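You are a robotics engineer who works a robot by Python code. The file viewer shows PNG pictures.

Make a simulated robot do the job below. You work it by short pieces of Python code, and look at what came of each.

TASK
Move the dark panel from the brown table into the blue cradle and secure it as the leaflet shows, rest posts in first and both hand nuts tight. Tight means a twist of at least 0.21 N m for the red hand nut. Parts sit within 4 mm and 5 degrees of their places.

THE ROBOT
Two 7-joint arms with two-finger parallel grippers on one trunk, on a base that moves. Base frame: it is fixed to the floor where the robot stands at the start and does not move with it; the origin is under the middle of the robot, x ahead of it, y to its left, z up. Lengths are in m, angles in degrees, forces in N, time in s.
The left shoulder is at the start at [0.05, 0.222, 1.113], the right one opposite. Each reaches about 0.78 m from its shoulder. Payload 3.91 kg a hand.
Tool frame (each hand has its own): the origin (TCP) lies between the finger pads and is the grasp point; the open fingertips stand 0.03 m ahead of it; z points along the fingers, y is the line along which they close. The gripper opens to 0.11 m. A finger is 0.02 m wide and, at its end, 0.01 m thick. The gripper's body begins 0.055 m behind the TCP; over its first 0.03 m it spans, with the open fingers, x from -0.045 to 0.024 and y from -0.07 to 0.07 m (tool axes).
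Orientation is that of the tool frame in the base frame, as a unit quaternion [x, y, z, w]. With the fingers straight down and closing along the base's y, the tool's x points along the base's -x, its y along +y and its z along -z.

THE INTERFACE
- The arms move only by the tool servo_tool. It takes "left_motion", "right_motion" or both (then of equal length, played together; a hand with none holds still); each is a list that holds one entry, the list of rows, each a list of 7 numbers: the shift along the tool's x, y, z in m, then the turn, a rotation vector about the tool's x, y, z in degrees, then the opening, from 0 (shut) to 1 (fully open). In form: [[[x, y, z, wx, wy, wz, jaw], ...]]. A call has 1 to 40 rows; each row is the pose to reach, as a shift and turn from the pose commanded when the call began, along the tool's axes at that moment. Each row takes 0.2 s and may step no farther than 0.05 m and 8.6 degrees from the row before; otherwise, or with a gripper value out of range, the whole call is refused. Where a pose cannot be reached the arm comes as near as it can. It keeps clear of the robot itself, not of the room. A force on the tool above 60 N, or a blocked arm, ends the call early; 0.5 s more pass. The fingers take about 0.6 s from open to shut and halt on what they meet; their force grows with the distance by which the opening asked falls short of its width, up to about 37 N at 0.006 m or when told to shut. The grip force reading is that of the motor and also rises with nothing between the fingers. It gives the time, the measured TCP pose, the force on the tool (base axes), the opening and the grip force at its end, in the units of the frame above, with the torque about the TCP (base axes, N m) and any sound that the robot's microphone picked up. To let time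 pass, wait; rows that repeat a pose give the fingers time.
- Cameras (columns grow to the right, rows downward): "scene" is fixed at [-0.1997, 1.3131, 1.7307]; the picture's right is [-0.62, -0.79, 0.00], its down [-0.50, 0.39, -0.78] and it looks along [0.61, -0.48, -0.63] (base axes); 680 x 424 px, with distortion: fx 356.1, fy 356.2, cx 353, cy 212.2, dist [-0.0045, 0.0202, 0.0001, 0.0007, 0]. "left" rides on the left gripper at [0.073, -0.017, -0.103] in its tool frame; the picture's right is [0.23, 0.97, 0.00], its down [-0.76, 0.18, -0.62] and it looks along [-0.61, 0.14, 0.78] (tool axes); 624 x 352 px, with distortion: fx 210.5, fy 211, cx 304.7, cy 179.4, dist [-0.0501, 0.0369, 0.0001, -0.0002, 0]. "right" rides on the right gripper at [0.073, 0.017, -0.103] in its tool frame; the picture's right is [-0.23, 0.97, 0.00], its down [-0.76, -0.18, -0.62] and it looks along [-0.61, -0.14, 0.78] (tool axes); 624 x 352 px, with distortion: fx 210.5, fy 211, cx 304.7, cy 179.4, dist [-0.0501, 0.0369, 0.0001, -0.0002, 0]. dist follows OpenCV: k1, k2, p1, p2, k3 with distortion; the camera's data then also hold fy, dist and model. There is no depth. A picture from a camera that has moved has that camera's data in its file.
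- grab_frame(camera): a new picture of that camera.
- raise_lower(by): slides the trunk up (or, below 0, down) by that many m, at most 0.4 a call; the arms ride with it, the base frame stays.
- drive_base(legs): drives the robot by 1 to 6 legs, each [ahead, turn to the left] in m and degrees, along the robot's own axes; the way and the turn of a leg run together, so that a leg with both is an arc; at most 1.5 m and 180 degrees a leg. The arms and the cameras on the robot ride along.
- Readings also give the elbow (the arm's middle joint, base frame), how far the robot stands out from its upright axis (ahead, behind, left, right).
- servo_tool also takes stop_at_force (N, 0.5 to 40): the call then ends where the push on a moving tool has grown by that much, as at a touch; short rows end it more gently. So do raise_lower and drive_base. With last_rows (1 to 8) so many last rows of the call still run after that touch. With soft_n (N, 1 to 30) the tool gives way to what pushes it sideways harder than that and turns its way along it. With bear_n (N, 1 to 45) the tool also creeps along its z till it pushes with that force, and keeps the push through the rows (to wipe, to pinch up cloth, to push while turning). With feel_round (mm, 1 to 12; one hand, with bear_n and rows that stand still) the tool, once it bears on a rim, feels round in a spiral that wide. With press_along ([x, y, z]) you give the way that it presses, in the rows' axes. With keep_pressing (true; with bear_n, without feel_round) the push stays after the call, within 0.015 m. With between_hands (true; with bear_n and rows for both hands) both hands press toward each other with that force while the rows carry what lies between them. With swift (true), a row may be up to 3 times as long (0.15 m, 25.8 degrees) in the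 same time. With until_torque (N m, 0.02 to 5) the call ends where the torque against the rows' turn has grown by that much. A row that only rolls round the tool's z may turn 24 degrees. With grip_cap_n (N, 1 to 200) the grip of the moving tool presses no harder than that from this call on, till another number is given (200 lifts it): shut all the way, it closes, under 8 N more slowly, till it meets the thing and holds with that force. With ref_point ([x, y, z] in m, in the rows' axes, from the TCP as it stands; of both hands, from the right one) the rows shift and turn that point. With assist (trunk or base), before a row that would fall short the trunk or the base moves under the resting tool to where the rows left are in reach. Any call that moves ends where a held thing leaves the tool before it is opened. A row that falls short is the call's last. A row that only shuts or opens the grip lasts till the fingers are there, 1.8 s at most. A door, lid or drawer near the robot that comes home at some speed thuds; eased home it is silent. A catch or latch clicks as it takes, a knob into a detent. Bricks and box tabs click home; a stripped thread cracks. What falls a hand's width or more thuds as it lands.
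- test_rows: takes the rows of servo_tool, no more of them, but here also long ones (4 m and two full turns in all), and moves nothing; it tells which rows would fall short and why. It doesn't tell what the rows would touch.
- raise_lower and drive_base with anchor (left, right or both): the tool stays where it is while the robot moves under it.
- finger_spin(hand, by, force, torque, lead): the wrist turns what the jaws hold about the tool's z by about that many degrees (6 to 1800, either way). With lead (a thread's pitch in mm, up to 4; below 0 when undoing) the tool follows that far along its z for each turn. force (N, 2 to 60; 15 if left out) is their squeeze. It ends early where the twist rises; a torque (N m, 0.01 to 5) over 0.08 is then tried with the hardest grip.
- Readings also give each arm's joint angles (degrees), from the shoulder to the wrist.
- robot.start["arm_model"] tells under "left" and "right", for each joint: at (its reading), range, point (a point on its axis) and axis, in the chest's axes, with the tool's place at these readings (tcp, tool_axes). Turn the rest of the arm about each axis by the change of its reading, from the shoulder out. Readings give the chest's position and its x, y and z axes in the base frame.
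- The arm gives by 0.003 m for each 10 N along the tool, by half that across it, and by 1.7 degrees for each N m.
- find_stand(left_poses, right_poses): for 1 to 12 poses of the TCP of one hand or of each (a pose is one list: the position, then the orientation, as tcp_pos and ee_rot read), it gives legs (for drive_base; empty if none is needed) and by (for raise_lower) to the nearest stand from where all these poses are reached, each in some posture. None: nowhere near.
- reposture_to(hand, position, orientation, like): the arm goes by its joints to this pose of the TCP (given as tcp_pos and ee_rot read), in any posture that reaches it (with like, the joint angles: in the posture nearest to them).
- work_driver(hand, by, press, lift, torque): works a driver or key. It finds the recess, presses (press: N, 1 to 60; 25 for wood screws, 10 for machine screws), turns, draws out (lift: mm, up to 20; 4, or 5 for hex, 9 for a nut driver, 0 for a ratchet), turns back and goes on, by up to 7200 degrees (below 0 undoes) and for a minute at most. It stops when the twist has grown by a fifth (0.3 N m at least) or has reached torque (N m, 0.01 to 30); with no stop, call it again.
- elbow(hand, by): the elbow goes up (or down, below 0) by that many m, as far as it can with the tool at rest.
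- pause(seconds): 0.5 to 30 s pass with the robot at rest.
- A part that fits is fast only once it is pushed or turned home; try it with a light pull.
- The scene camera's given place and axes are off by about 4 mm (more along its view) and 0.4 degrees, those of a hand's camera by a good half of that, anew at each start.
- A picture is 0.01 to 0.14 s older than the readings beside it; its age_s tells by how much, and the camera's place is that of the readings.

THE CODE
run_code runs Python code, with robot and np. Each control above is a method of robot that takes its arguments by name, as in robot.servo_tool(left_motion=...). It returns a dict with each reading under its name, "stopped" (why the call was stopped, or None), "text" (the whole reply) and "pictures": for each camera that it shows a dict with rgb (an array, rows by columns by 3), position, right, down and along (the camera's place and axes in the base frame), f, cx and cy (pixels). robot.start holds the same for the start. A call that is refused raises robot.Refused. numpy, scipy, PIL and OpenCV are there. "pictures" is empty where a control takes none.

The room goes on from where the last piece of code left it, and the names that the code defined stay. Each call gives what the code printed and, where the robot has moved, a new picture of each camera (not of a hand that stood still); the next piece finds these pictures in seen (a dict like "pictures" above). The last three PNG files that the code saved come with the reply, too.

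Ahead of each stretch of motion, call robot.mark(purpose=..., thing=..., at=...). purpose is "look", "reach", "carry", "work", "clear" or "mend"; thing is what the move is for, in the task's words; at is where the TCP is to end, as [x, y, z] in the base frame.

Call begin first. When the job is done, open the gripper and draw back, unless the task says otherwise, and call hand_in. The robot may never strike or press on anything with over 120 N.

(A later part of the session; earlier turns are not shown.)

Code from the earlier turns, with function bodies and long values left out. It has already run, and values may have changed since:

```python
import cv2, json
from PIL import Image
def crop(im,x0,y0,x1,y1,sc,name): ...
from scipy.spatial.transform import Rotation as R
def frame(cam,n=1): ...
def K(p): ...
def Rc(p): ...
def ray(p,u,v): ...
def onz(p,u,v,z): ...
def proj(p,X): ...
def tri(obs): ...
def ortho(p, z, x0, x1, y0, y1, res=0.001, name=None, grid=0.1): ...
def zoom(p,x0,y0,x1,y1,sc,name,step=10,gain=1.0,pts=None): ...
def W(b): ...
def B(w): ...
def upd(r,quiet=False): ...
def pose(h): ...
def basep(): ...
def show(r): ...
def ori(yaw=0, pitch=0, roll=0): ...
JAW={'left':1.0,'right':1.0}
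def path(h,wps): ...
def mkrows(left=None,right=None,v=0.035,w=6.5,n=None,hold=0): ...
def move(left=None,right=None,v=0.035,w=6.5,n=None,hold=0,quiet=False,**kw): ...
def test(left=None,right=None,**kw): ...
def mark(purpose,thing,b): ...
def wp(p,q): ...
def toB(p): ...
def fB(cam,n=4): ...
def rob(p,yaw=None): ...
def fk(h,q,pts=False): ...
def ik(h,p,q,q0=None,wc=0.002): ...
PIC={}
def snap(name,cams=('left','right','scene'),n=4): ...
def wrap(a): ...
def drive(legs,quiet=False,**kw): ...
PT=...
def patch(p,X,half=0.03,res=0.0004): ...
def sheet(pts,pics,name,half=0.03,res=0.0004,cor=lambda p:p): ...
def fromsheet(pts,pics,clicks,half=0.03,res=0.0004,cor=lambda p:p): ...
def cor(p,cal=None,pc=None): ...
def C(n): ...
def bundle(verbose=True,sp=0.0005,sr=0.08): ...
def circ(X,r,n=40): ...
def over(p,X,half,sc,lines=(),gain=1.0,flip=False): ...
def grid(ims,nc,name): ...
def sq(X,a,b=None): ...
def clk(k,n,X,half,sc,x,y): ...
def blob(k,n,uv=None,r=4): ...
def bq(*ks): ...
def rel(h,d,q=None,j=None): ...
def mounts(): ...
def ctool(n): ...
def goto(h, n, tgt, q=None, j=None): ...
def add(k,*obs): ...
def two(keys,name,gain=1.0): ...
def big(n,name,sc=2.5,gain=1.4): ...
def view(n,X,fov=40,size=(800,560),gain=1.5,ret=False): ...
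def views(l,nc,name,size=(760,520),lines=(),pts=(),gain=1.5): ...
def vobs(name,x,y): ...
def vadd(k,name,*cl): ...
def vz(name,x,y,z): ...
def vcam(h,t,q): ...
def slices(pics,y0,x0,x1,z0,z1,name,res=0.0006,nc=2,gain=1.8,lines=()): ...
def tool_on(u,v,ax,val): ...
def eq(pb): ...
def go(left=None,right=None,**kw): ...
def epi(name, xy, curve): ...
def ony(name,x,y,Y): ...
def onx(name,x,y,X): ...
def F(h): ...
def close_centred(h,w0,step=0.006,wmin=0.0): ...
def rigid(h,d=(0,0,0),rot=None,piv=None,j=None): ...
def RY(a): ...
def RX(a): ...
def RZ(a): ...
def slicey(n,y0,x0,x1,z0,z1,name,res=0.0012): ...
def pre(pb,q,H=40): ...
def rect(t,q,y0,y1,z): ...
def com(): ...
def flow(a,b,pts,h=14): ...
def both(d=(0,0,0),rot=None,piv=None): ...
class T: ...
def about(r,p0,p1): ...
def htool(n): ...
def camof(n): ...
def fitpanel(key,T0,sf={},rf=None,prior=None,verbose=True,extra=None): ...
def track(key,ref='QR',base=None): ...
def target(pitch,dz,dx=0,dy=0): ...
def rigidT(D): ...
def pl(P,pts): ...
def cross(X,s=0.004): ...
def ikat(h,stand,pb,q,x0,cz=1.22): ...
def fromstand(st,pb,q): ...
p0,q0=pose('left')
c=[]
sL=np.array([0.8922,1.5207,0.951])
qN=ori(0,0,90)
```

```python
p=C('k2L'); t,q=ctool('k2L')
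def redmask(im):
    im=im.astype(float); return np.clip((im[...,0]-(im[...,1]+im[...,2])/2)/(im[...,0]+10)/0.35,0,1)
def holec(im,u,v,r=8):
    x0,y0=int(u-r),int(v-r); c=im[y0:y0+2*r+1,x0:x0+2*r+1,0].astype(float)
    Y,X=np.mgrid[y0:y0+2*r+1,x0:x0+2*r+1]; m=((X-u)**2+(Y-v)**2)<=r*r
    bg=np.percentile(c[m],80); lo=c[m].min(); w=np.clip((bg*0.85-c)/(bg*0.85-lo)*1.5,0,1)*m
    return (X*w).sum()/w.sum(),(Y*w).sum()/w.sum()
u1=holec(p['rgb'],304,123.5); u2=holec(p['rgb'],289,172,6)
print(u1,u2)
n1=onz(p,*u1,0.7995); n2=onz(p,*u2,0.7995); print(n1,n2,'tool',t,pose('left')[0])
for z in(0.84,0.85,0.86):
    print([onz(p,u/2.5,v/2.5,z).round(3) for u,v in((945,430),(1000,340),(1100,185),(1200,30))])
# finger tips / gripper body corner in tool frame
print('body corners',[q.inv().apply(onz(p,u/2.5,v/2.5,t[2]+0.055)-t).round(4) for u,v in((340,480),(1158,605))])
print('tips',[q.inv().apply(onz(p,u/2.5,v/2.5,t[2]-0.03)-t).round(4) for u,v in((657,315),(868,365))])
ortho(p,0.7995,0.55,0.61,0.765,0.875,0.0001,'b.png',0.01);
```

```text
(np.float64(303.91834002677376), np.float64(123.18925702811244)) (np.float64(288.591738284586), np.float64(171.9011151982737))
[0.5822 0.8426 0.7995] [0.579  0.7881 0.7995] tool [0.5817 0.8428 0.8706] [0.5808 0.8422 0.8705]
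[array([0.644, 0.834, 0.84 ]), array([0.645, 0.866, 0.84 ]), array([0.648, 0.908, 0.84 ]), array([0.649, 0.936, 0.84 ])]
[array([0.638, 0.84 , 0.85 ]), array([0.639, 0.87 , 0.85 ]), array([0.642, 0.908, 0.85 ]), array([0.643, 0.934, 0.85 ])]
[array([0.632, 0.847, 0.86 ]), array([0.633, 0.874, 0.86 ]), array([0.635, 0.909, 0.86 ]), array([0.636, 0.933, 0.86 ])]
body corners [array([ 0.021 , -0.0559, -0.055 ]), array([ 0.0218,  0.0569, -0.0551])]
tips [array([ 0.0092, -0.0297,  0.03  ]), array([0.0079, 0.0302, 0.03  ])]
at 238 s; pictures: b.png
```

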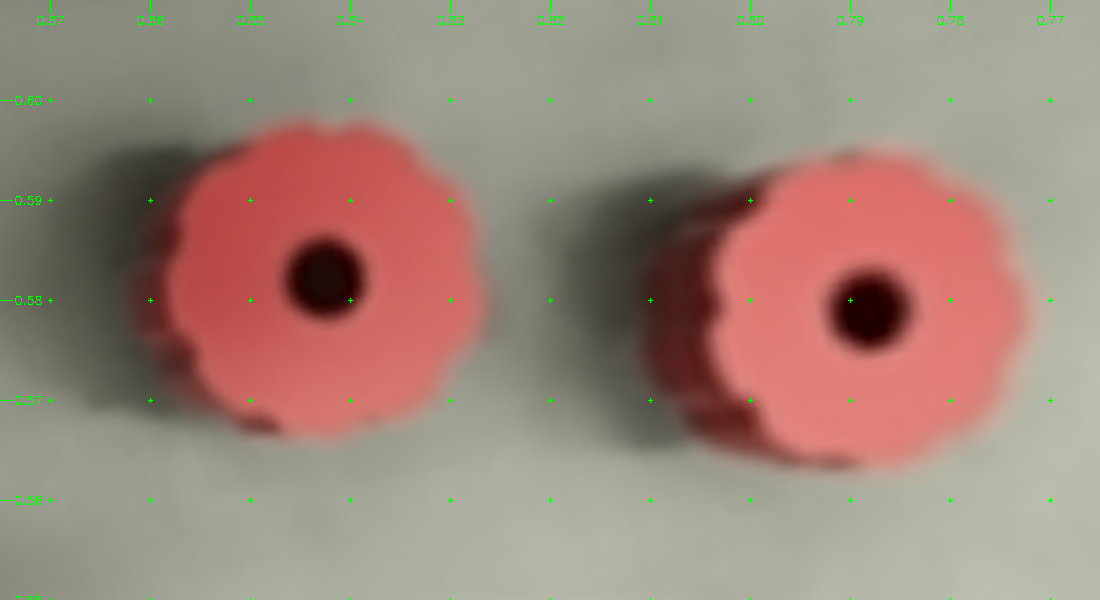

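```python
p0,q0=pose('left')
move(left=[((p0[0]+0.0005,p0[1]-0.0002,0.816),qN,0.42)],v=0.018)
snap('l2',('left',))
def nutoff(name,u,v,z,r=11):
    p=C(name); t,q=ctool(name); uv=holec(p['rgb'],u,v,r); uv=holec(p['rgb'],*uv,r); X=onz(p,*uv,z); print('uv',np.round(uv,2),'X',X,'tool',t,'off',(X-t).round(4),'in tool',q.inv().apply(X-t).round(4)); return X,t
uv=proj(C('l2L'),n1)[0]; X,t=nutoff('l2L',*uv,0.7995)
Image.fromarray(cv2.resize(PIC['l2L']['rgb'][60:240,200:420],None,fx=5,fy=5,interpolation=cv2.INTER_CUBIC)).save('b.png')
```

```text
t 239.2 stopped: None base [  0.2743   1.1135 -21.6021] chestz 1.2153 out [0.448, 0.293, 0.293, 0.582]
  left [0.5841 0.8422 0.8188] z [-0.003 -0.003 -1.   ] y [ 1.    -0.001 -0.003] F [-0.2 -0.5 -0.2] T [0.01 0.01 0.02] w 0.0449 g 0.1
      q [66.7, -15.4, -103.1, 56.5, 74.4, -72.5, 8.5] elb [0.605 1.116 1.099]
  right [0.416  0.647  1.0906] z [ 0.004  0.002 -1.   ] y [0.917 0.399 0.004] F [ 0.4  0.  -0.8] T [ 0.04 -0.02  0.  ] w 0.0651 g 0.1
      q [109.5, 92.4, -95.0, 125.2, 97.9, -102.0, 78.8] elb [0.135 0.608 1.217]
  * left joints allow a turn about the tool's z of [180.0, -170.0]
  * stops so far 2
uv [300.77 154.57] X [0.5827 0.8423 0.7995] tool [0.5845 0.8419 0.8178] off [-0.0017  0.0004 -0.0183] in tool [ 0.0004 -0.0017  0.0183]
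at 239 s; pictures: scene, left, b.png
```

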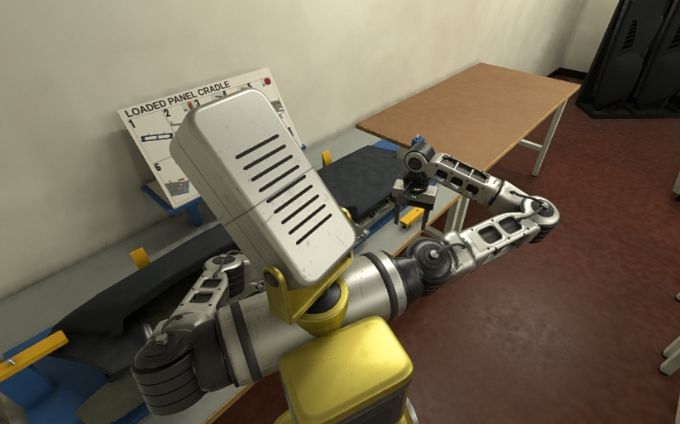

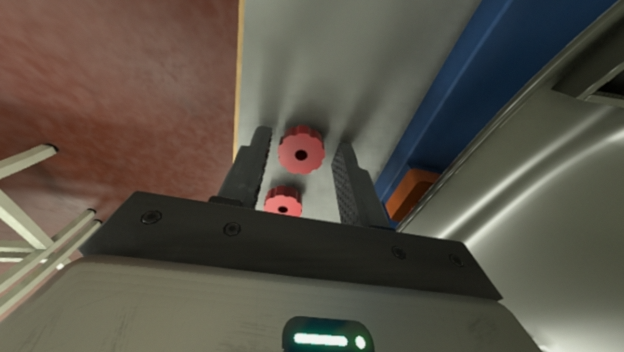

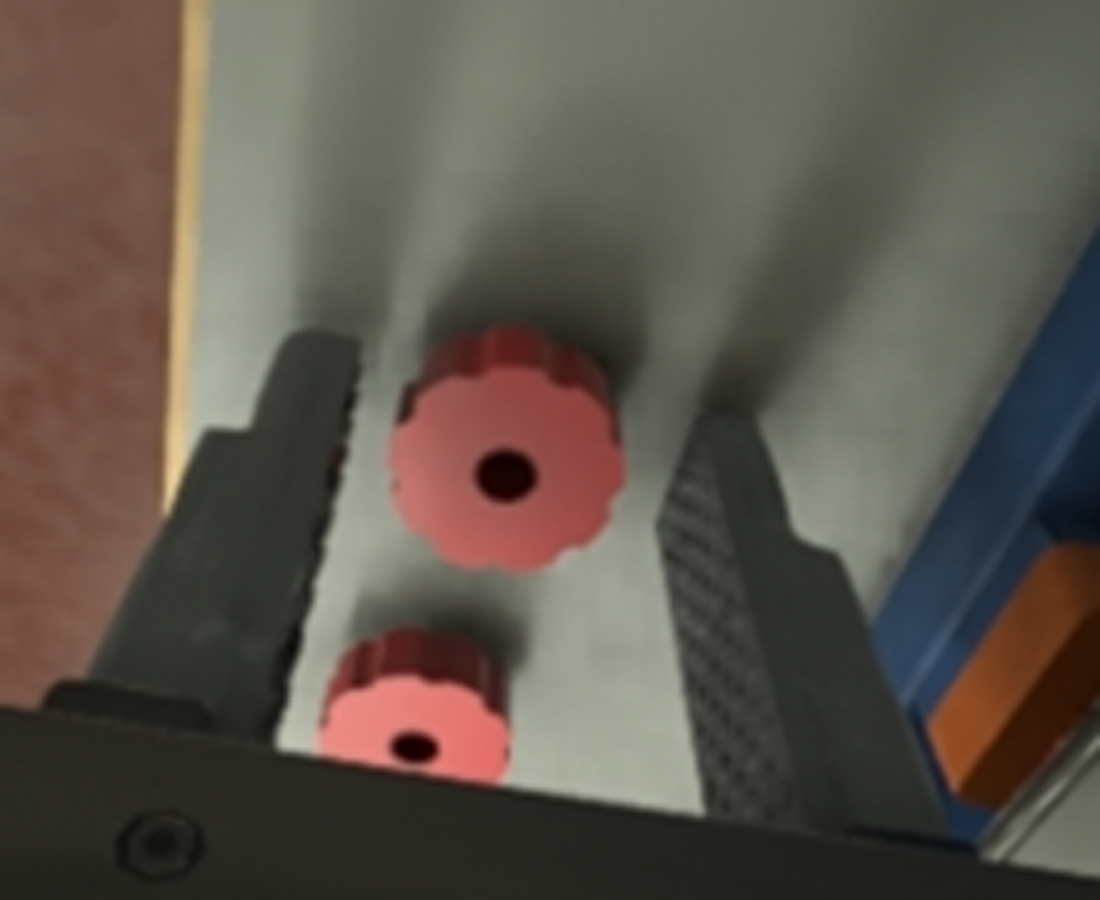

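```python
p0,q0=pose('left')
pg=p0+[-0.0015,0.0002,-0.0028]
move(left=[(pg,None,0.38)],n=1,quiet=True)
move(left=[(pose('left')[0],None,0.0)],n=1)
print('grip pose',pose('left')[0]); nut_grip=pose('left')[0].copy()
snap('m2',('left',))
X,t=nutoff('m2L',303,157,0.7995)
Image.fromarray(cv2.resize(PIC['m2L']['rgb'][60:240,200:420],None,fx=5,fy=5,interpolation=cv2.INTER_CUBIC)).save('b.png')
```

```text
t 240.6 stopped: None base [  0.2743   1.1135 -21.6021] chestz 1.2153 out [0.445, 0.293, 0.293, 0.582]
  left [0.5806 0.8437 0.8137] z [-0.003 -0.003 -1.   ] y [ 1.     0.    -0.003] F [ 0.5  0.8 -0.5] T [-0.01  0.   -0.01] w 0.0298 g 36.6
      q [66.3, -15.4, -103.4, 56.7, 74.1, -72.3, 8.8] elb [0.607 1.113 1.095]
  right [0.416  0.647  1.0906] z [ 0.004  0.002 -1.   ] y [0.917 0.399 0.004] F [0.3 0.4 0.3] T [ 0.02 -0.02  0.01] w 0.0651 g 0.2
      q [109.5, 92.4, -95.0, 125.2, 97.9, -102.0, 78.8] elb [0.135 0.608 1.217]
  * left_mean force [0.22, -0.03, 0.31]
  * right_mean force [-0.1, 0.16, -0.13]
  * left joints allow a turn about the tool's z of [180.0, -170.0]
  * stops so far 2
grip pose [0.5806 0.8437 0.8137]
uv [302.59 158.48] X [0.5818 0.8414 0.7995] tool [0.5819 0.8426 0.8161] off [-0.0001 -0.0012 -0.0166] in tool [-0.0012 -0.0001  0.0166]
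at 241 s; pictures: scene, left, b.png
```

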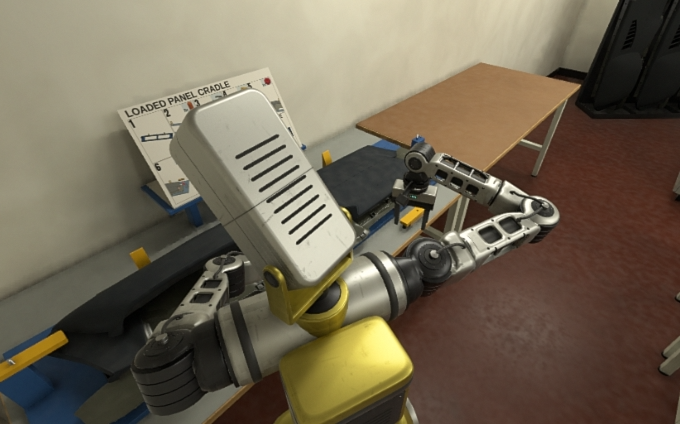

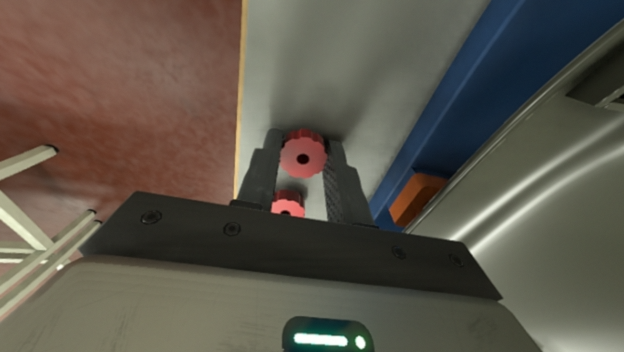

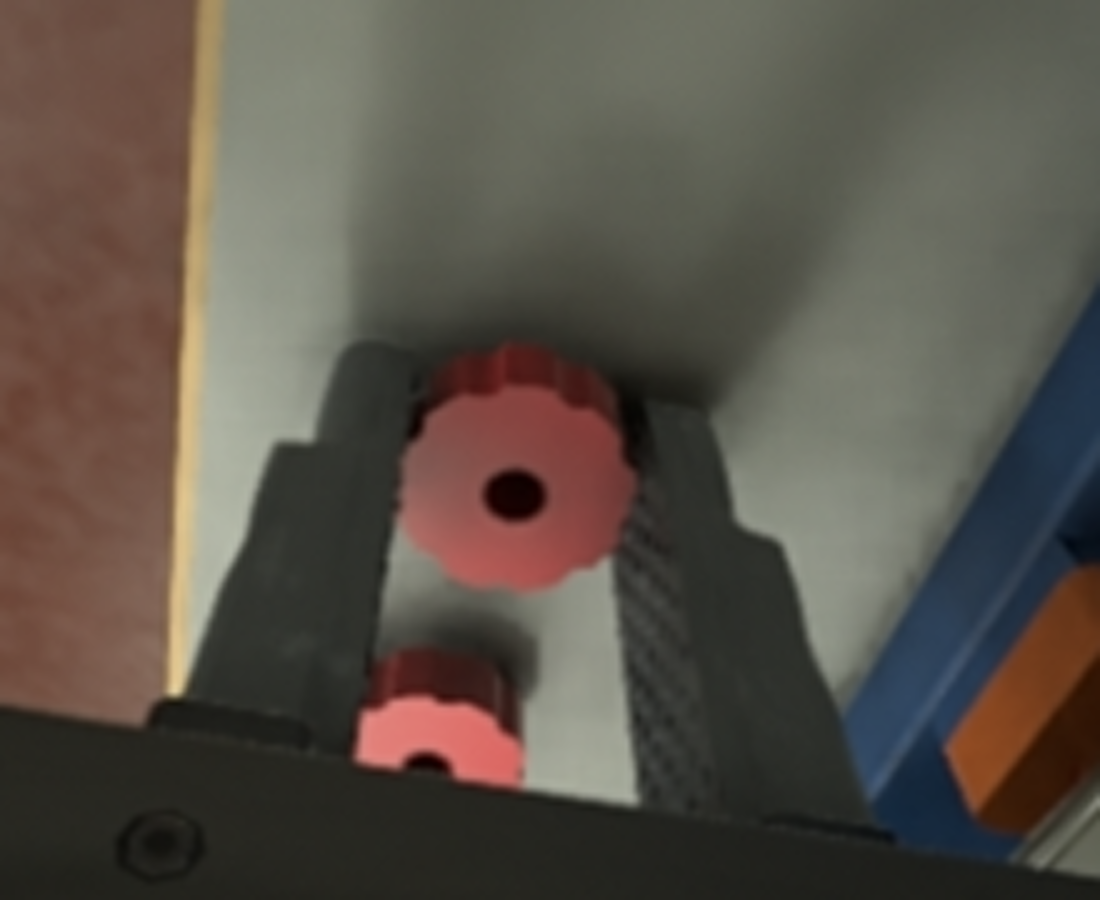

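```python
mark('carry','red hand nut',(0.8922,1.5207,0.985))
p0,q0=pose('left')
path=[(p0+[0,0.004,0.045],ori(0,0,88),0),((0.590,0.98,0.93),ori(0,0,62),0),((0.627,1.18,0.98),ori(0,0,5),0),((0.70,1.37,1.015),ori(0,0,-55),0),((0.80,1.465,1.032),ori(0,0,-100),0),((0.8922,1.5207,1.025),ori(0,0,-125),0)]
go(left=path,v=0.04,w=7)
snap('n2',('left',))
Image.fromarray(cv2.resize(PIC['n2L']['rgb'][40:220,200:420],None,fx=5,fy=5,interpolation=cv2.INTER_CUBIC)).save('b.png')
t,q=ctool('n2L'); print(t)
views([('n2L',sL,14)],1,'c.png',size=(700,600),lines=[circ(sL,0.003)])
```

```text
Traceback (most recent call last):
  File "code100", line 4, in <module>
    go(left=path,v=0.04,w=7)
    ~~^^^^^^^^^^^^^^^^^^^^^^
  File "code43", line 4, in go
    r=robot.test_rows(**mkrows(left,right,**{k:v for k,v in kw.items() if k in('v','w','n')}))
                        ~~~~~~^^^^^^^^^^^^^^^^^^^^^^^^^^^^^^^^^^^^^^^^^^^^^^^^^^^^^^^^^^^^^^^
  File "code8", line 33, in mkrows
    ps={h:path(h,x) for h,x in(('left',left),('right',right)) if x is not None}
          ~~~~^^^^^
TypeError: 'list' object is not callable
at 241 s; pictures: none, as the robot has not moved
```

```python
import linecache
wpN=path
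def path(h,wps):
    p0,q0=pose(h); P=[p0];Q=[q0];J=[JAW[h]]
    for w in wps:
        P.append(np.array(w[0],float) if w[0] is not None else P[-1]); Q.append(w[1] if len(w)>1 and w[1] is not None else Q[-1]); J.append(w[2] if len(w)>2 and w[2] is not None else J[-1])
    return np.array(P),R.concatenate(Q),np.array(J)
_mkrows0=mkrows
def mkrows(*a,**k):
    m=_mkrows0(*a,**k)
    for key,(rows,) in m.items():
        prev=np.zeros(3); new=[]
        for r in rows:
            r=list(r); rv=np.array(r[3:6]); nn=np.linalg.norm(rv)
            if nn>1e-6:
                alt=rv*(nn-360)/nn
                if np.linalg.norm(alt-prev)<np.linalg.norm(rv-prev): rv=alt
            r[3:6]=rv.tolist(); prev=rv; new.append(r)
        m[key]=[new]
    return m
go(left=wpN,v=0.04,w=7)
snap('n2',('left',))
Image.fromarray(cv2.resize(PIC['n2L']['rgb'][40:220,200:420],None,fx=5,fy=5,interpolation=cv2.INTER_CUBIC)).save('b.png')
t,q=ctool('n2L'); print(t)
views([('n2L',sL,14)],1,'c.png',size=(700,600),lines=[circ(sL,0.003)])
```

```text
t 248.4 stopped: None base [  0.2744   1.1135 -21.6021] chestz 1.2157 out [0.521, 0.293, 0.664, 0.582]
  left [0.8925 1.5178 1.0277] z [ 0.002  0.003 -1.   ] y [-0.819 -0.573 -0.004] F [ 0.8 -0.3  0.5] T [ 0.02 -0.   -0.01] w 0.0298 g 37.2
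      q [87.1, 73.2, -84.9, 56.5, 87.7, -91.2, 129.7] elb [0.602 1.521 1.213]
  right [0.4161 0.6469 1.0906] z [ 0.004  0.002 -1.   ] y [0.917 0.399 0.004] F [-0.3 -0.1  0.2] T [ 0.    0.01 -0.01] w 0.0651 g 0.1
      q [110.8, 92.4, -96.4, 125.3, 97.8, -102.0, 78.8] elb [0.137 0.61  1.214]
  * left joints allow a turn about the tool's z of [300.0, -40.0]
  * stops so far 2
[0.8918 1.5178 1.0298]
at 248 s; pictures: scene, left, b.png, c.png
```

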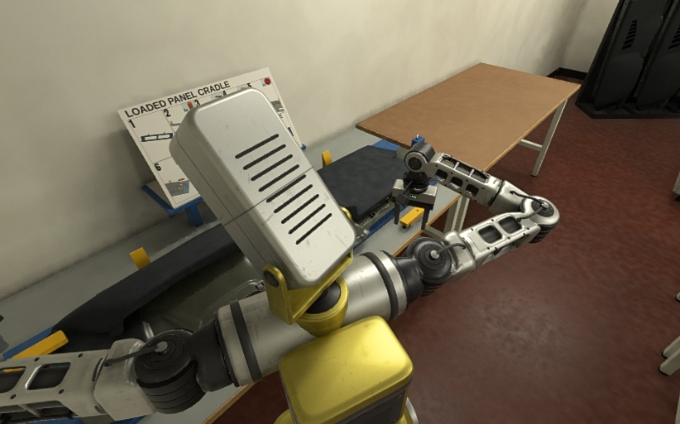

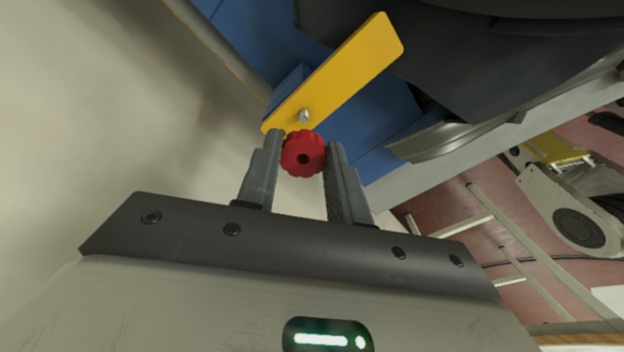

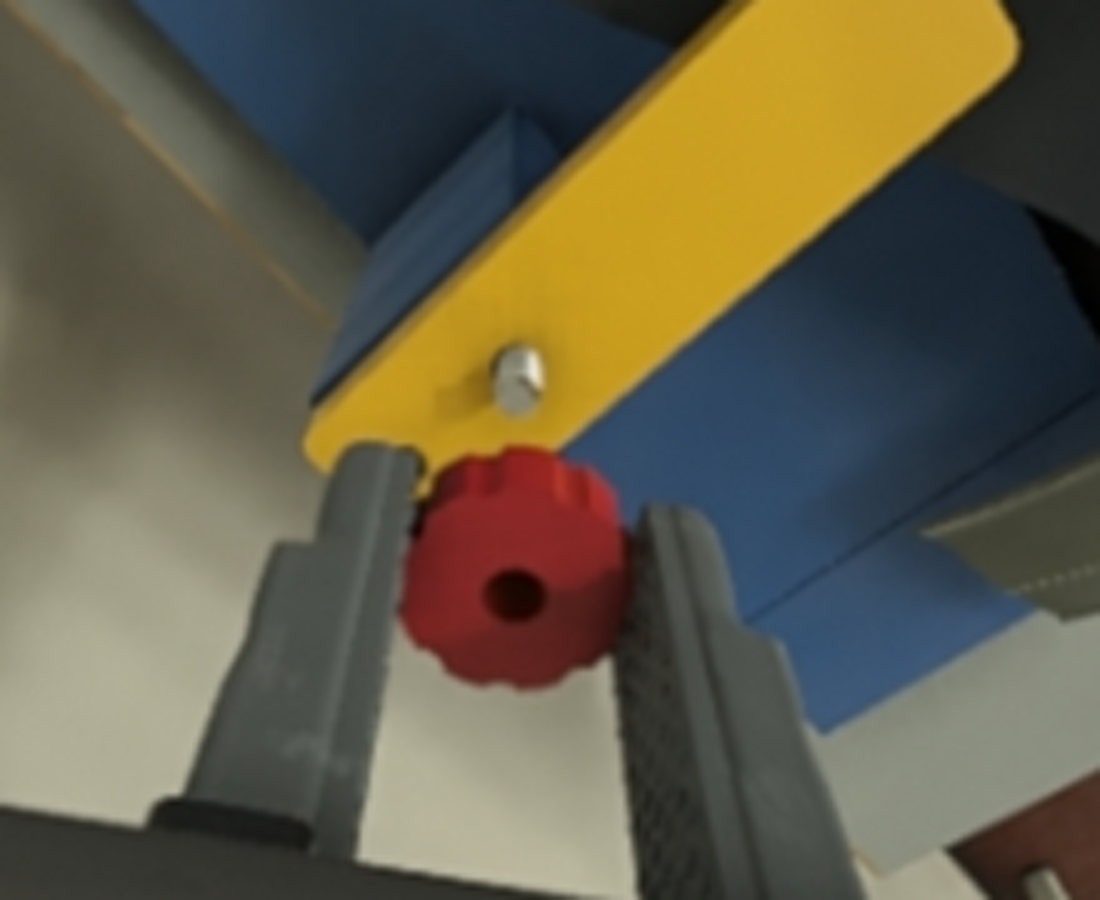

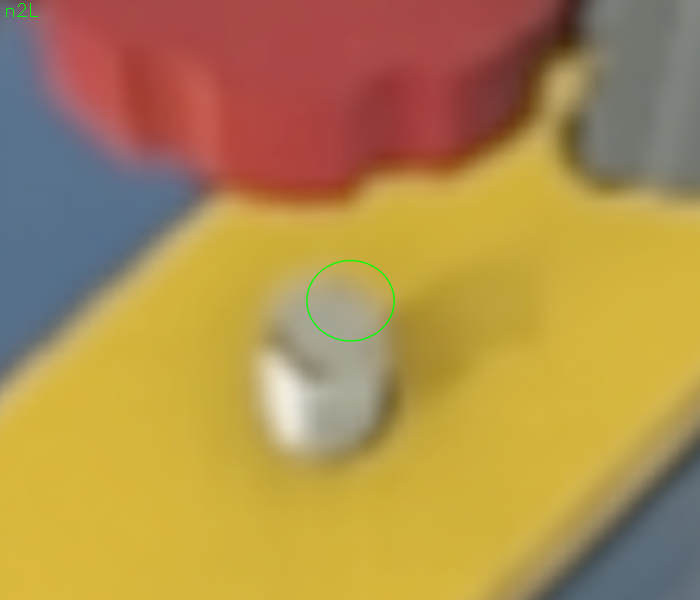

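```python
X=vz('c.png',326,320,0.951); t,q=ctool('n2L'); p0,q0=pose('left')
print('stud seen',X,'tool',t,'pose',p0,'off',X-t)
Xt,res=tri([(C(n),u,v) for n,u,v in [vobs('c.png',326,320)]]+[(C('i2L'),*proj(C('i2L'),(0.8931,1.5203,0.951))[0]),(C('j2L'),*proj(C('j2L'),(0.8917,1.5203,0.951))[0])]); print(Xt,res)
nutin=np.array([-0.0005,0,0.0155])
```

```text
stud seen [0.8921 1.5185 0.951 ] tool [0.8918 1.5178 1.0298] pose [0.8925 1.5178 1.0277] off [ 0.0003  0.0007 -0.0788]
[0.8923 1.5195 0.9493] [array([-0.94, -0.22]), array([-2.06, -0.13]), array([0.35, 0.58])]
at 248 s; pictures: none, as the robot has not moved
```

```python
qS=ori(0,0,-125)
move(left=[((0.8926,1.5190,0.9905),qS,0)],v=0.012)
snap('o2',('left',))
t,q=ctool('o2L'); print(t)
a=ortho(C('n2L'),0.934,0.86,0.925,1.42,1.58,0.0002,None,0.01); b=ortho(C('o2L'),0.934,0.86,0.925,1.42,1.58,0.0002,None,0.01); c=ortho(C('j2L'),0.934,0.86,0.925,1.42,1.58,0.0002,None,0.01)
grid([a,b,c],1,'b.png')
```

```text
t 249.8 stopped: None base [  0.2742   1.1136 -21.6021] chestz 1.2157 out [0.518, 0.293, 0.666, 0.582]
  left [0.8884 1.5207 0.9917] z [-0.001 -0.002 -1.   ] y [-0.821 -0.57   0.002] F [0.6 0.5 0. ] T [-0.02 -0.04  0.  ] w 0.0298 g 36.9
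      q [81.7, 73.2, -85.3, 56.0, 89.9, -86.1, 129.1] elb [0.6   1.521 1.204]
  right [0.4159 0.647  1.0906] z [ 0.004  0.002 -1.   ] y [0.917 0.399 0.004] F [0.1 0.1 0.2] T [ 0.   -0.04  0.01] w 0.0651 g 0.1
      q [110.8, 92.4, -96.4, 125.3, 97.8, -102.0, 78.8] elb [0.137 0.61  1.214]
  * left joints allow a turn about the tool's z of [300.0, -40.0]
  * stops so far 2
[0.8894 1.521  0.9916]
at 250 s; pictures: scene, left, b.png
```

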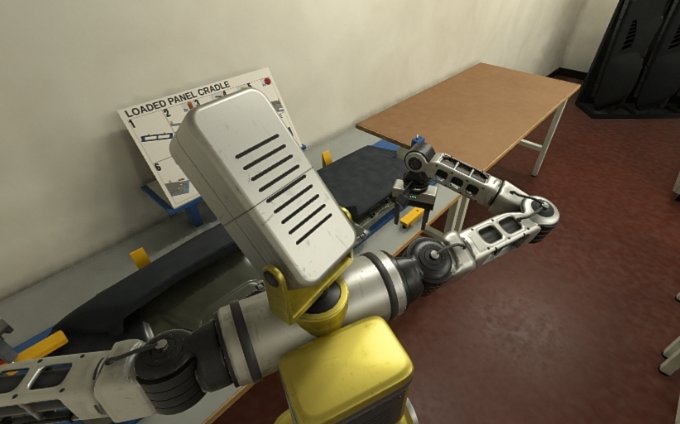

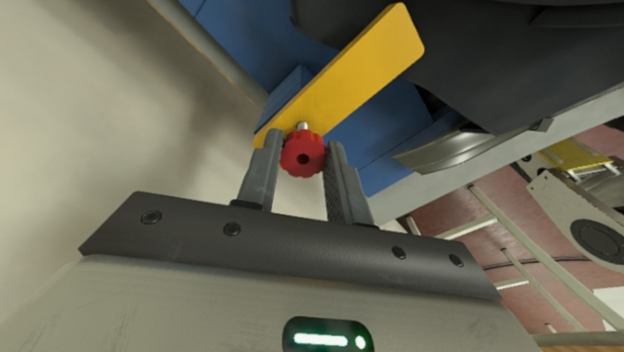

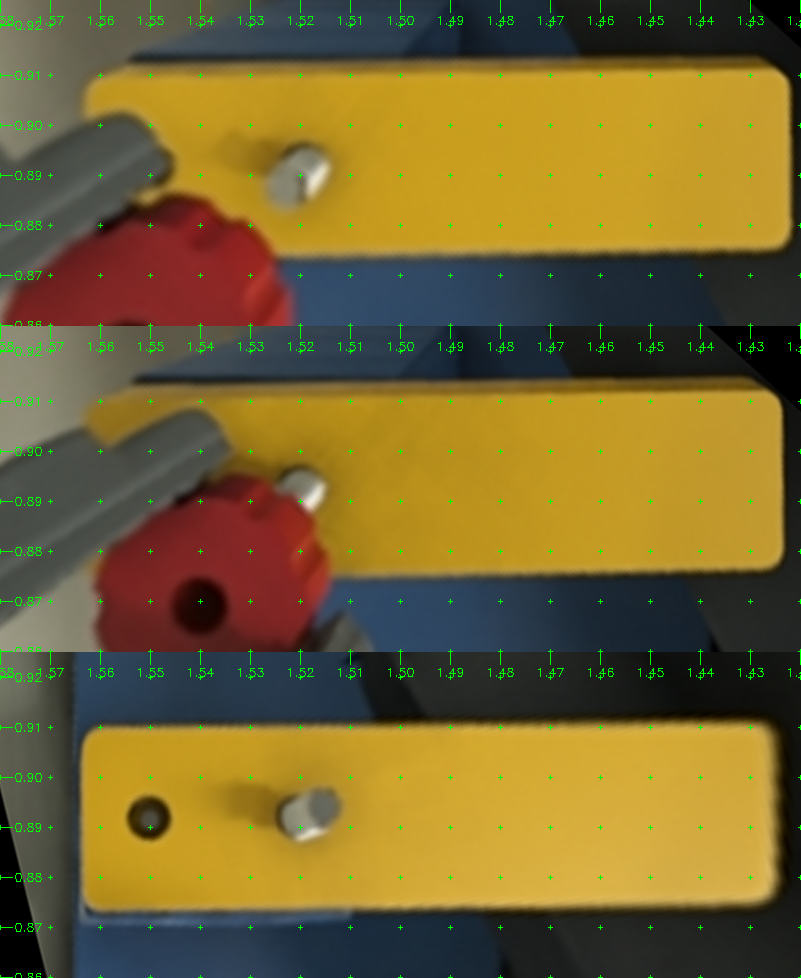

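```python
move(left=[rel('left',(0.0032,-0.0019,-0.0025),None,0)],n=2)
snap('p2',('left',))
t,q=ctool('p2L'); print(t)
p=C('p2L'); nb=t+q.apply([-0.0005,0,0]); 
a=ortho(p,0.934,0.875,0.91,1.50,1.545,0.00005,None,0.005)
def opix(X,x1,y1,res): return (int((y1-X[1])/res),int((x1-X[0])/res))
cv2.circle(a,opix(nb,0.91,1.545,0.00005),80,(0,255,255),1,cv2.LINE_AA); Image.fromarray(a).save('b.png')
```

```text
t 250.4 stopped: None base [  0.2744   1.1135 -21.6021] chestz 1.2157 out [0.522, 0.293, 0.666, 0.582]
  left [0.8929 1.5202 0.9894] z [-0.001 -0.002 -1.   ] y [-0.82  -0.572  0.002] F [-1.2 -0.1  0.4] T [-0.   -0.01  0.03] w 0.0298 g 37.4
      q [81.4, 72.3, -85.3, 54.7, 89.9, -85.8, 128.8] elb [0.607 1.519 1.2  ]
  right [0.416  0.647  1.0905] z [ 0.004  0.002 -1.   ] y [0.917 0.399 0.004] F [ 0.7 -0.1  0.5] T [ 0.01 -0.01 -0.01] w 0.0651 g 0.0
      q [110.8, 92.4, -96.4, 125.3, 97.8, -102.0, 78.8] elb [0.137 0.61  1.214]
  * left joints allow a turn about the tool's z of [300.0, -40.0]
  * stops so far 2
[0.8922 1.5181 0.9888]
at 250 s; pictures: scene, left, b.png
```

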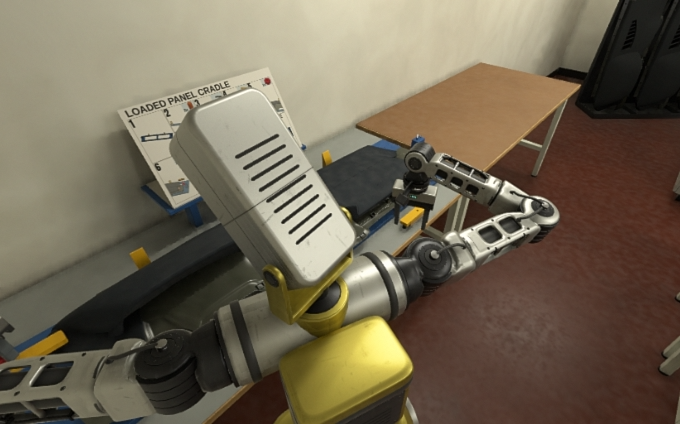

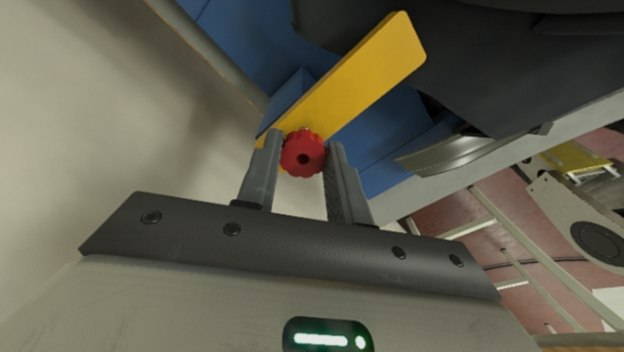

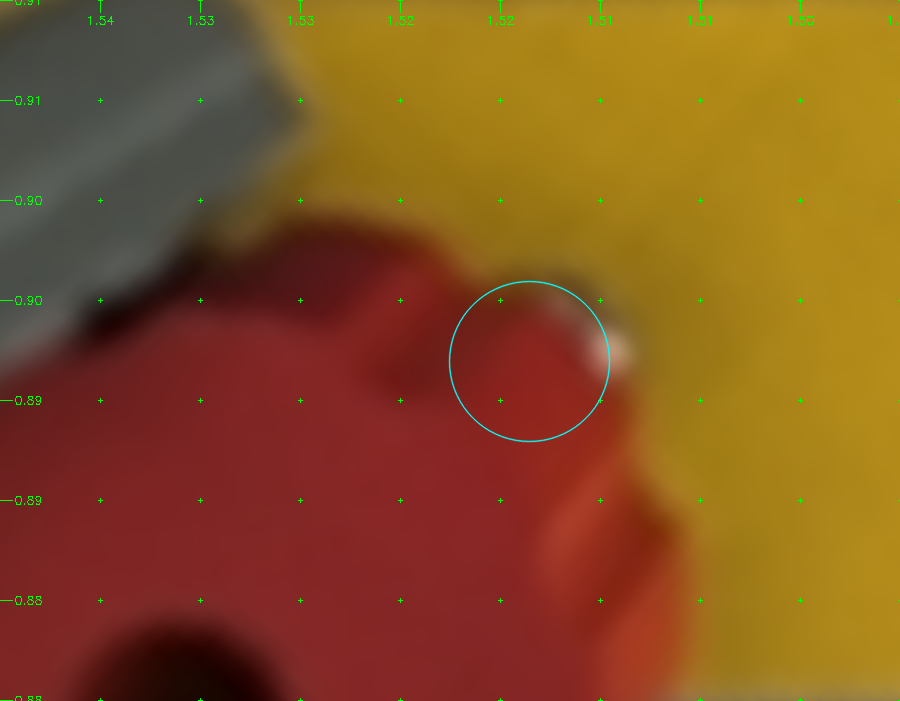

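```python
move(left=[rel('left',(0.0,-0.0005,-0.010),None,0)],n=6,stop_at_force=4)
snap('q2',('left',))
t,q=ctool('q2L'); print(t)
a=ortho(C('p2L'),0.934,0.86,0.925,1.41,1.58,0.0002,None,0.01); b=ortho(C('q2L'),0.934,0.86,0.925,1.41,1.58,0.0002,None,0.01)
grid([a,b],1,'b.png')
```

```text
t 252.1 stopped: None base [  0.2742   1.1135 -21.6021] chestz 1.2157 out [0.523, 0.293, 0.665, 0.582]
  left [0.8945 1.5173 0.9801] z [-0.003 -0.001 -1.   ] y [-0.821 -0.57   0.003] F [-1.3 -0.1 -0.6] T [ 0.    0.02 -0.03] w 0.0298 g 36.7
      q [80.1, 71.9, -85.4, 54.3, 90.3, -84.5, 128.7] elb [0.607 1.517 1.2  ]
  right [0.4159 0.647  1.0905] z [ 0.004  0.002 -1.   ] y [0.917 0.399 0.004] F [-0.5 -0.7  0. ] T [-0.02  0.02 -0.01] w 0.0651 g 0.0
      q [110.8, 92.4, -96.4, 125.3, 97.8, -102.0, 78.8] elb [0.137 0.61  1.214]
  * left joints allow a turn about the tool's z of [300.0, -40.0]
  * stops so far 2
[0.8929 1.5177 0.9805]
at 252 s; pictures: scene, left, b.png
```

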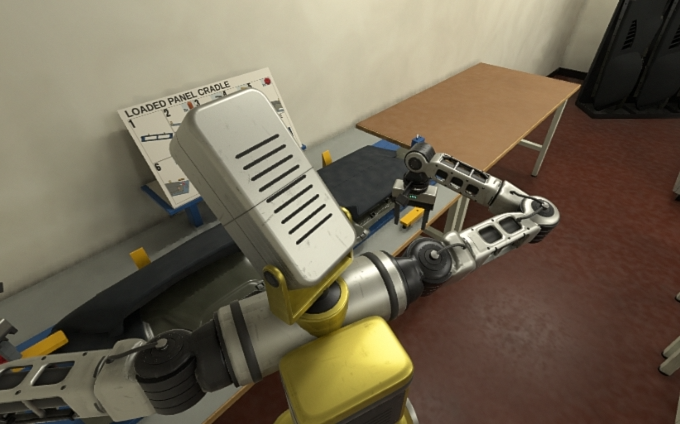

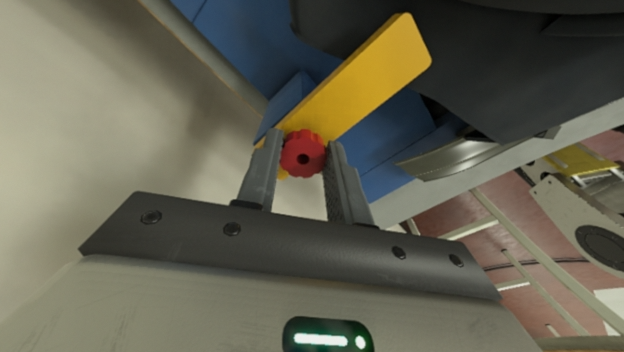

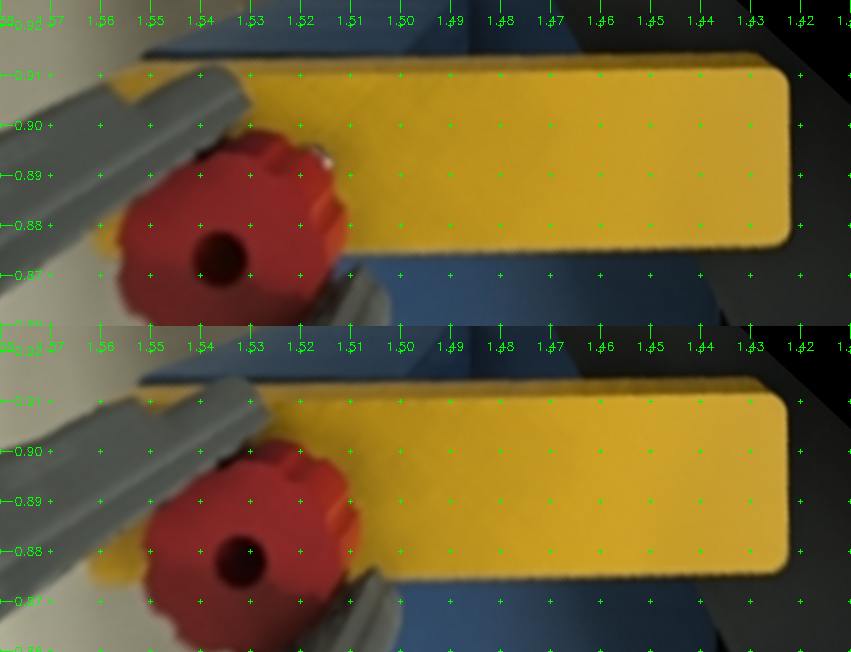

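```python
move(left=[rel('left',(-0.0004,0.0,-0.008),None,0)],n=6,stop_at_force=4)
snap('r2',('left',))
t,q=ctool('r2L'); print(t)
a=ortho(C('q2L'),0.934,0.86,0.925,1.41,1.58,0.0002,None,0.01); b=ortho(C('r2L'),0.934,0.86,0.925,1.41,1.58,0.0002,None,0.01)
grid([a,b],1,'b.png')
```

```text
t 253.8 stopped: stopped in row 6 (left hand): the force on the tool changed by as much as was asked; the commanded pose now lies on the row's line, as far along as the tool got base [  0.274    1.1134 -21.6021] chestz 1.2157 out [0.523, 0.293, 0.665, 0.582]
  left [0.8941 1.5188 0.9731] z [-0.007 -0.003 -1.   ] y [-0.82  -0.572  0.007] F [-2.4 -1.2  0.4] T [-0.03  0.08 -0.02] w 0.0298 g 36.7
      q [79.1, 71.6, -85.3, 53.8, 90.7, -83.7, 128.4] elb [0.605 1.517 1.197]
  right [0.4157 0.6468 1.0905] z [ 0.005  0.003 -1.   ] y [0.917 0.399 0.006] F [-0.1 -0.1  0.2] T [ 0.04 -0.02 -0.05] w 0.0651 g 0.0
      q [110.8, 92.4, -96.4, 125.3, 97.8, -102.0, 78.8] elb [0.137 0.61  1.214]
  * left joints allow a turn about the tool's z of [300.0, -40.0]
  * stops so far 2
  * stopped in row 6 (left hand) the force on the tool changed by as much as was asked; the commanded pose now lies on the row's line, as far along as the tool got
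[0.8939 1.5181 0.9739]
at 254 s; pictures: scene, left, b.png
```

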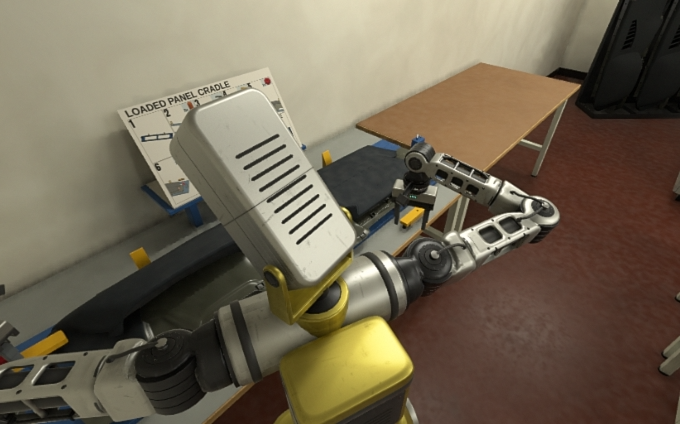

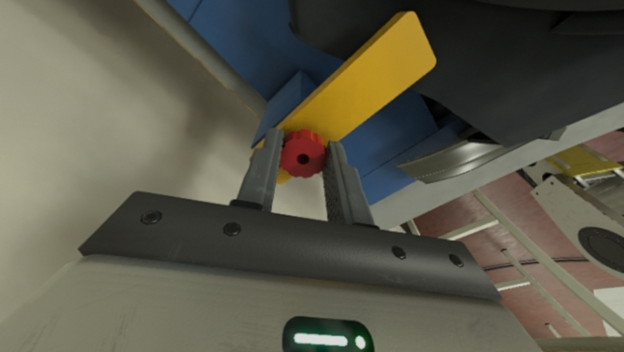

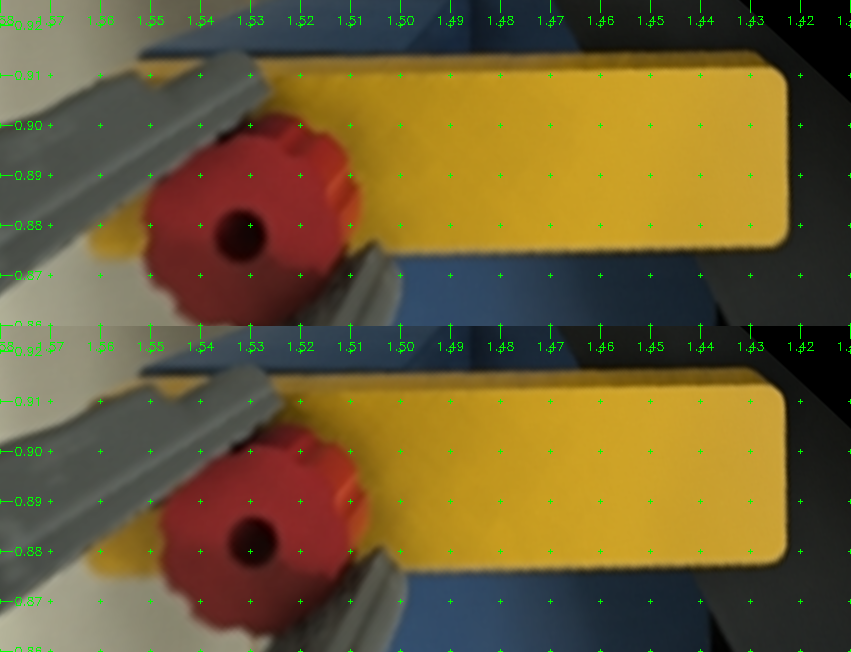

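```python
p0,q0=pose('left')
mark('work','red hand nut',(p0[0],p0[1],0.969))
d=q0.inv().apply([-0.0005,-0.0002,0]).tolist()
ang=[6]+list(range(22,283,20))
rows=[d+[0,0,float(a),0.0] for a in ang]
r=upd(robot.servo_tool(left_motion=[rows],bear_n=4,until_torque=0.2))
print(r['text'][:1500])
snap('s2',('left',))
t,q=ctool('s2L'); print(t)
Image.fromarray(cv2.resize(PIC['s2L']['rgb'][40:220,200:420],None,fx=5,fy=5,interpolation=cv2.INTER_CUBIC)).save('b.png')
```

```text
t 257.3 stopped: None base [  0.274    1.1135 -21.6088] chestz 1.2157 out [0.486, 0.293, 0.696, 0.582]
  left [0.893  1.5203 0.9722] z [ 0.006 -0.001 -1.   ] y [ 0.393 -0.919  0.004] F [0.1 2.7 2.8] T [-0.06  0.03  0.03] w 0.0298 g 37.2
      q [70.1, 71.5, -71.3, 54.3, 85.1, -85.8, -153.2] elb [0.607 1.519 1.185]
  right [0.4157 0.6469 1.0906] z [ 0.005  0.003 -1.   ] y [0.917 0.399 0.006] F [0.4 0.6 0.4] T [ 0.01 -0.02  0.02] w 0.0651 g 0.1
      q [110.8, 92.4, -96.4, 125.3, 97.8, -102.0, 78.8] elb [0.137 0.61  1.214]
  * left joints allow a turn about the tool's z of [20.0, -320.0]
  * stops so far 2
clock: 257.3
left_tcp_pos: [0.6097, 1.6544, 0.9722]
left_ee_rot: [0.958, 0.287, 0.003, 0.001]
left_contact_force: [-0.4, 2.7, 2.8]
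left_wrist_torque: [-0.06, 0.02, 0.03]
left_gripper_width: 0.0298
left_grip_force: 37.2
left_joint angles: [70.1, 71.5, -71.3, 54.3, 85.1, -85.8, -153.2]
left_elbow: [0.3286, 1.6023, 1.1846]
right_tcp_pos: [0.2946, 0.7103, 1.0906]
right_ee_rot: [0.472, 0.882, 0.003, 0.001]
right_contact_force: [0.3, 0.7, 0.4]
right_wrist_torque: [0.01, -0.02, 0.02]
right_gripper_width: 0.0651
right_grip_force: 0.1
right_joint angles: [110.8, 92.4, -96.4, 125.3, 97.8, -102.0, 78.8]
right_elbow: [0.0267, 0.6241, 1.214]
left joints allow a turn about the tool's z of: [20.0, -320.0]
trunk travel left (down, up): [-0.458, 0.025]
robot x, y, heading: [0.0726, 1.1427, -11.5]
stands out: [0.486, 0.293, 0.696, 0.582]
chest position: [0.0725, 1.1444, 1.2157]
chest axes: [[0.9802, -0.1978, 0.0003], [0.1978, 0.9802, 0.0002], [-0.0003, -0.0001, 1.0]]
stops so far: 2
[0.8932 1.52   0.972 ]
at 257 s; pictures: scene, left, b.png
```

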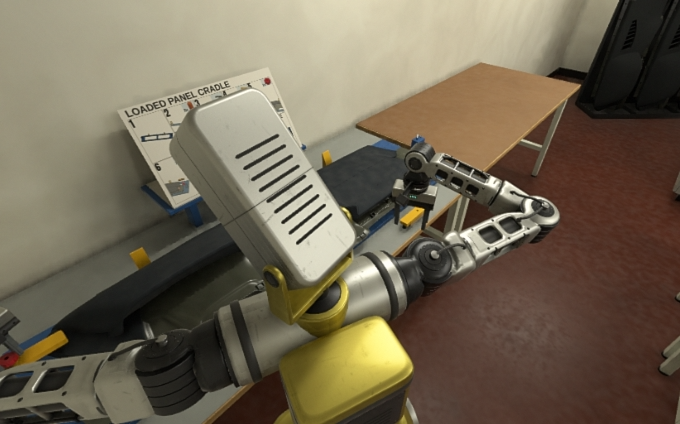

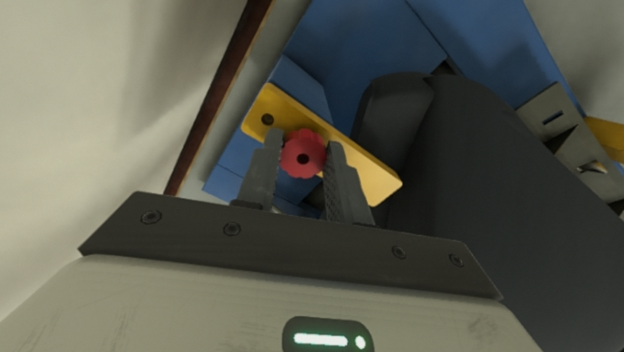

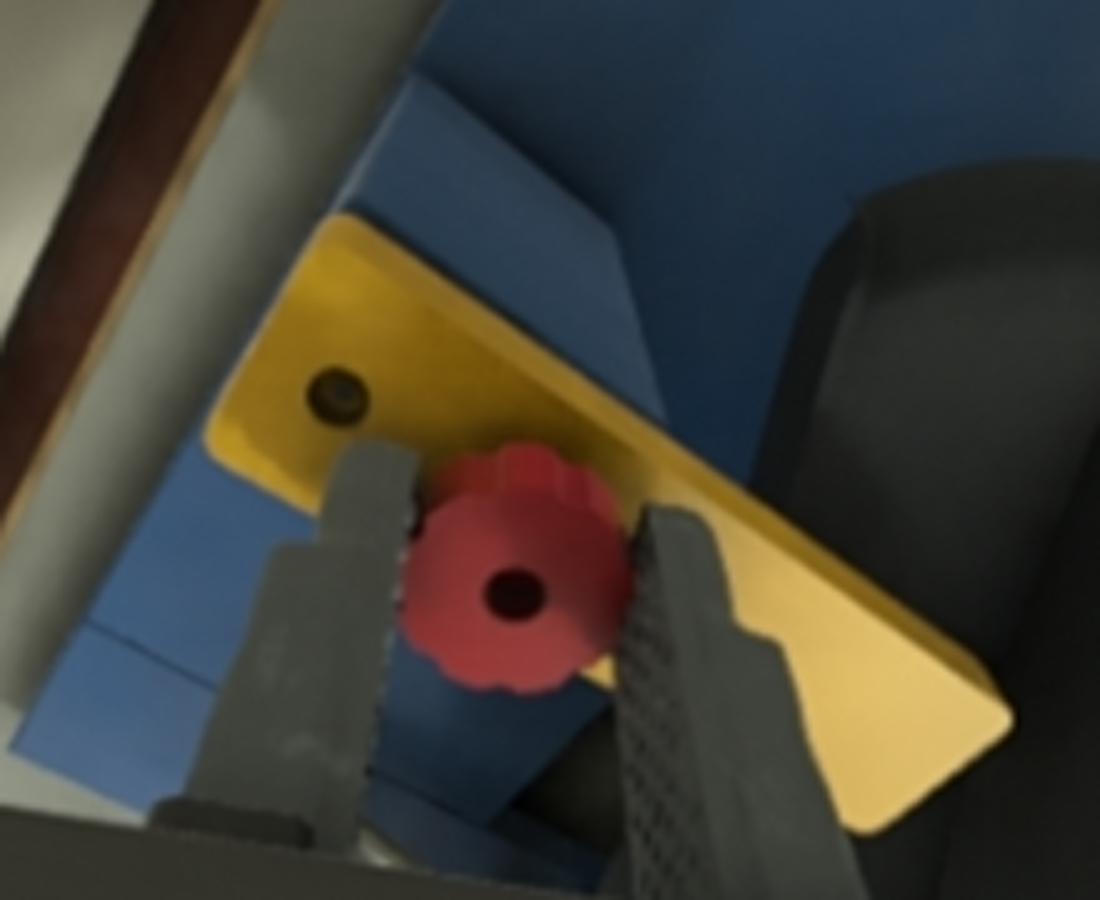

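```python
r=upd(robot.finger_spin(hand='left',by=1800,force=15,torque=0.32,lead=1.25))
print(r['text'][-700:])
snap('t2',('left',))
t,q=ctool('t2L'); print(t)
Image.fromarray(cv2.resize(PIC['t2L']['rgb'][40:220,200:420],None,fx=5,fy=5,interpolation=cv2.INTER_CUBIC)).save('b.png')
```

```text
t 310.3 stopped: the twist at the wrist rose to the torque asked for base [  0.2743   1.1135 -21.6021] chestz 1.2157 out [0.471, 0.293, 0.664, 0.582]
  left [0.8908 1.5194 0.9675] z [ 0.007  0.003 -1.   ] y [0.244 0.97  0.004] F [ 0.2  1.  -0.4] T [-0.02  0.02 -0.04] w 0.0474 g 0.1
      q [41.9, 58.5, -11.6, 55.2, 50.4, -101.7, -16.6] elb [0.609 1.491 1.106]
  right [0.416  0.647  1.0906] z [ 0.004  0.002 -1.   ] y [0.917 0.399 0.004] F [-0.1 -1.1  0.2] T [ 0.03 -0.01  0.01] w 0.0651 g 0.0
      q [110.8, 92.4, -96.4, 125.3, 97.8, -102.0, 78.8] elb [0.137 0.61  1.214]
  * left_mean force [-0.22, 0.31, -0.11]
  * right_mean force [-0.37, 0.02, 0.3]
  * stops so far 2
  * fingers rolled 1172.0
  * strokes 9
os: [0.2949, 0.7104, 1.0906]
right_ee_rot: [0.472, 0.882, 0.002, 0.001]
right_contact_force: [0.1, -1.1, 0.2]
right_mean force: [-0.37, 0.02, 0.3]
right_wrist_torque: [0.03, 0.0, 0.01]
right_gripper_width: 0.0651
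right_grip_force: 0.0
right_joint angles: [110.8, 92.4, -96.4, 125.3, 97.8, -102.0, 78.8]
right_elbow: [0.0267, 0.6241, 1.214]
trunk travel left (down, up): [-0.458, 0.025]
robot x, y, heading: [0.0726, 1.1427, -11.5]
stands out: [0.471, 0.293, 0.664, 0.582]
chest position: [0.0728, 1.1445, 1.2157]
chest axes: [[0.9803, -0.1977, 0.0], [0.1977, 0.9803, 0.0], [0.0, 0.0, 1.0]]
stops so far: 2
fingers rolled: 1172.0
strokes: 9
stopped: the twist at the wrist rose to the torque asked for
[0.8924 1.519  0.9677]
at 310 s; pictures: scene, left, b.png
```

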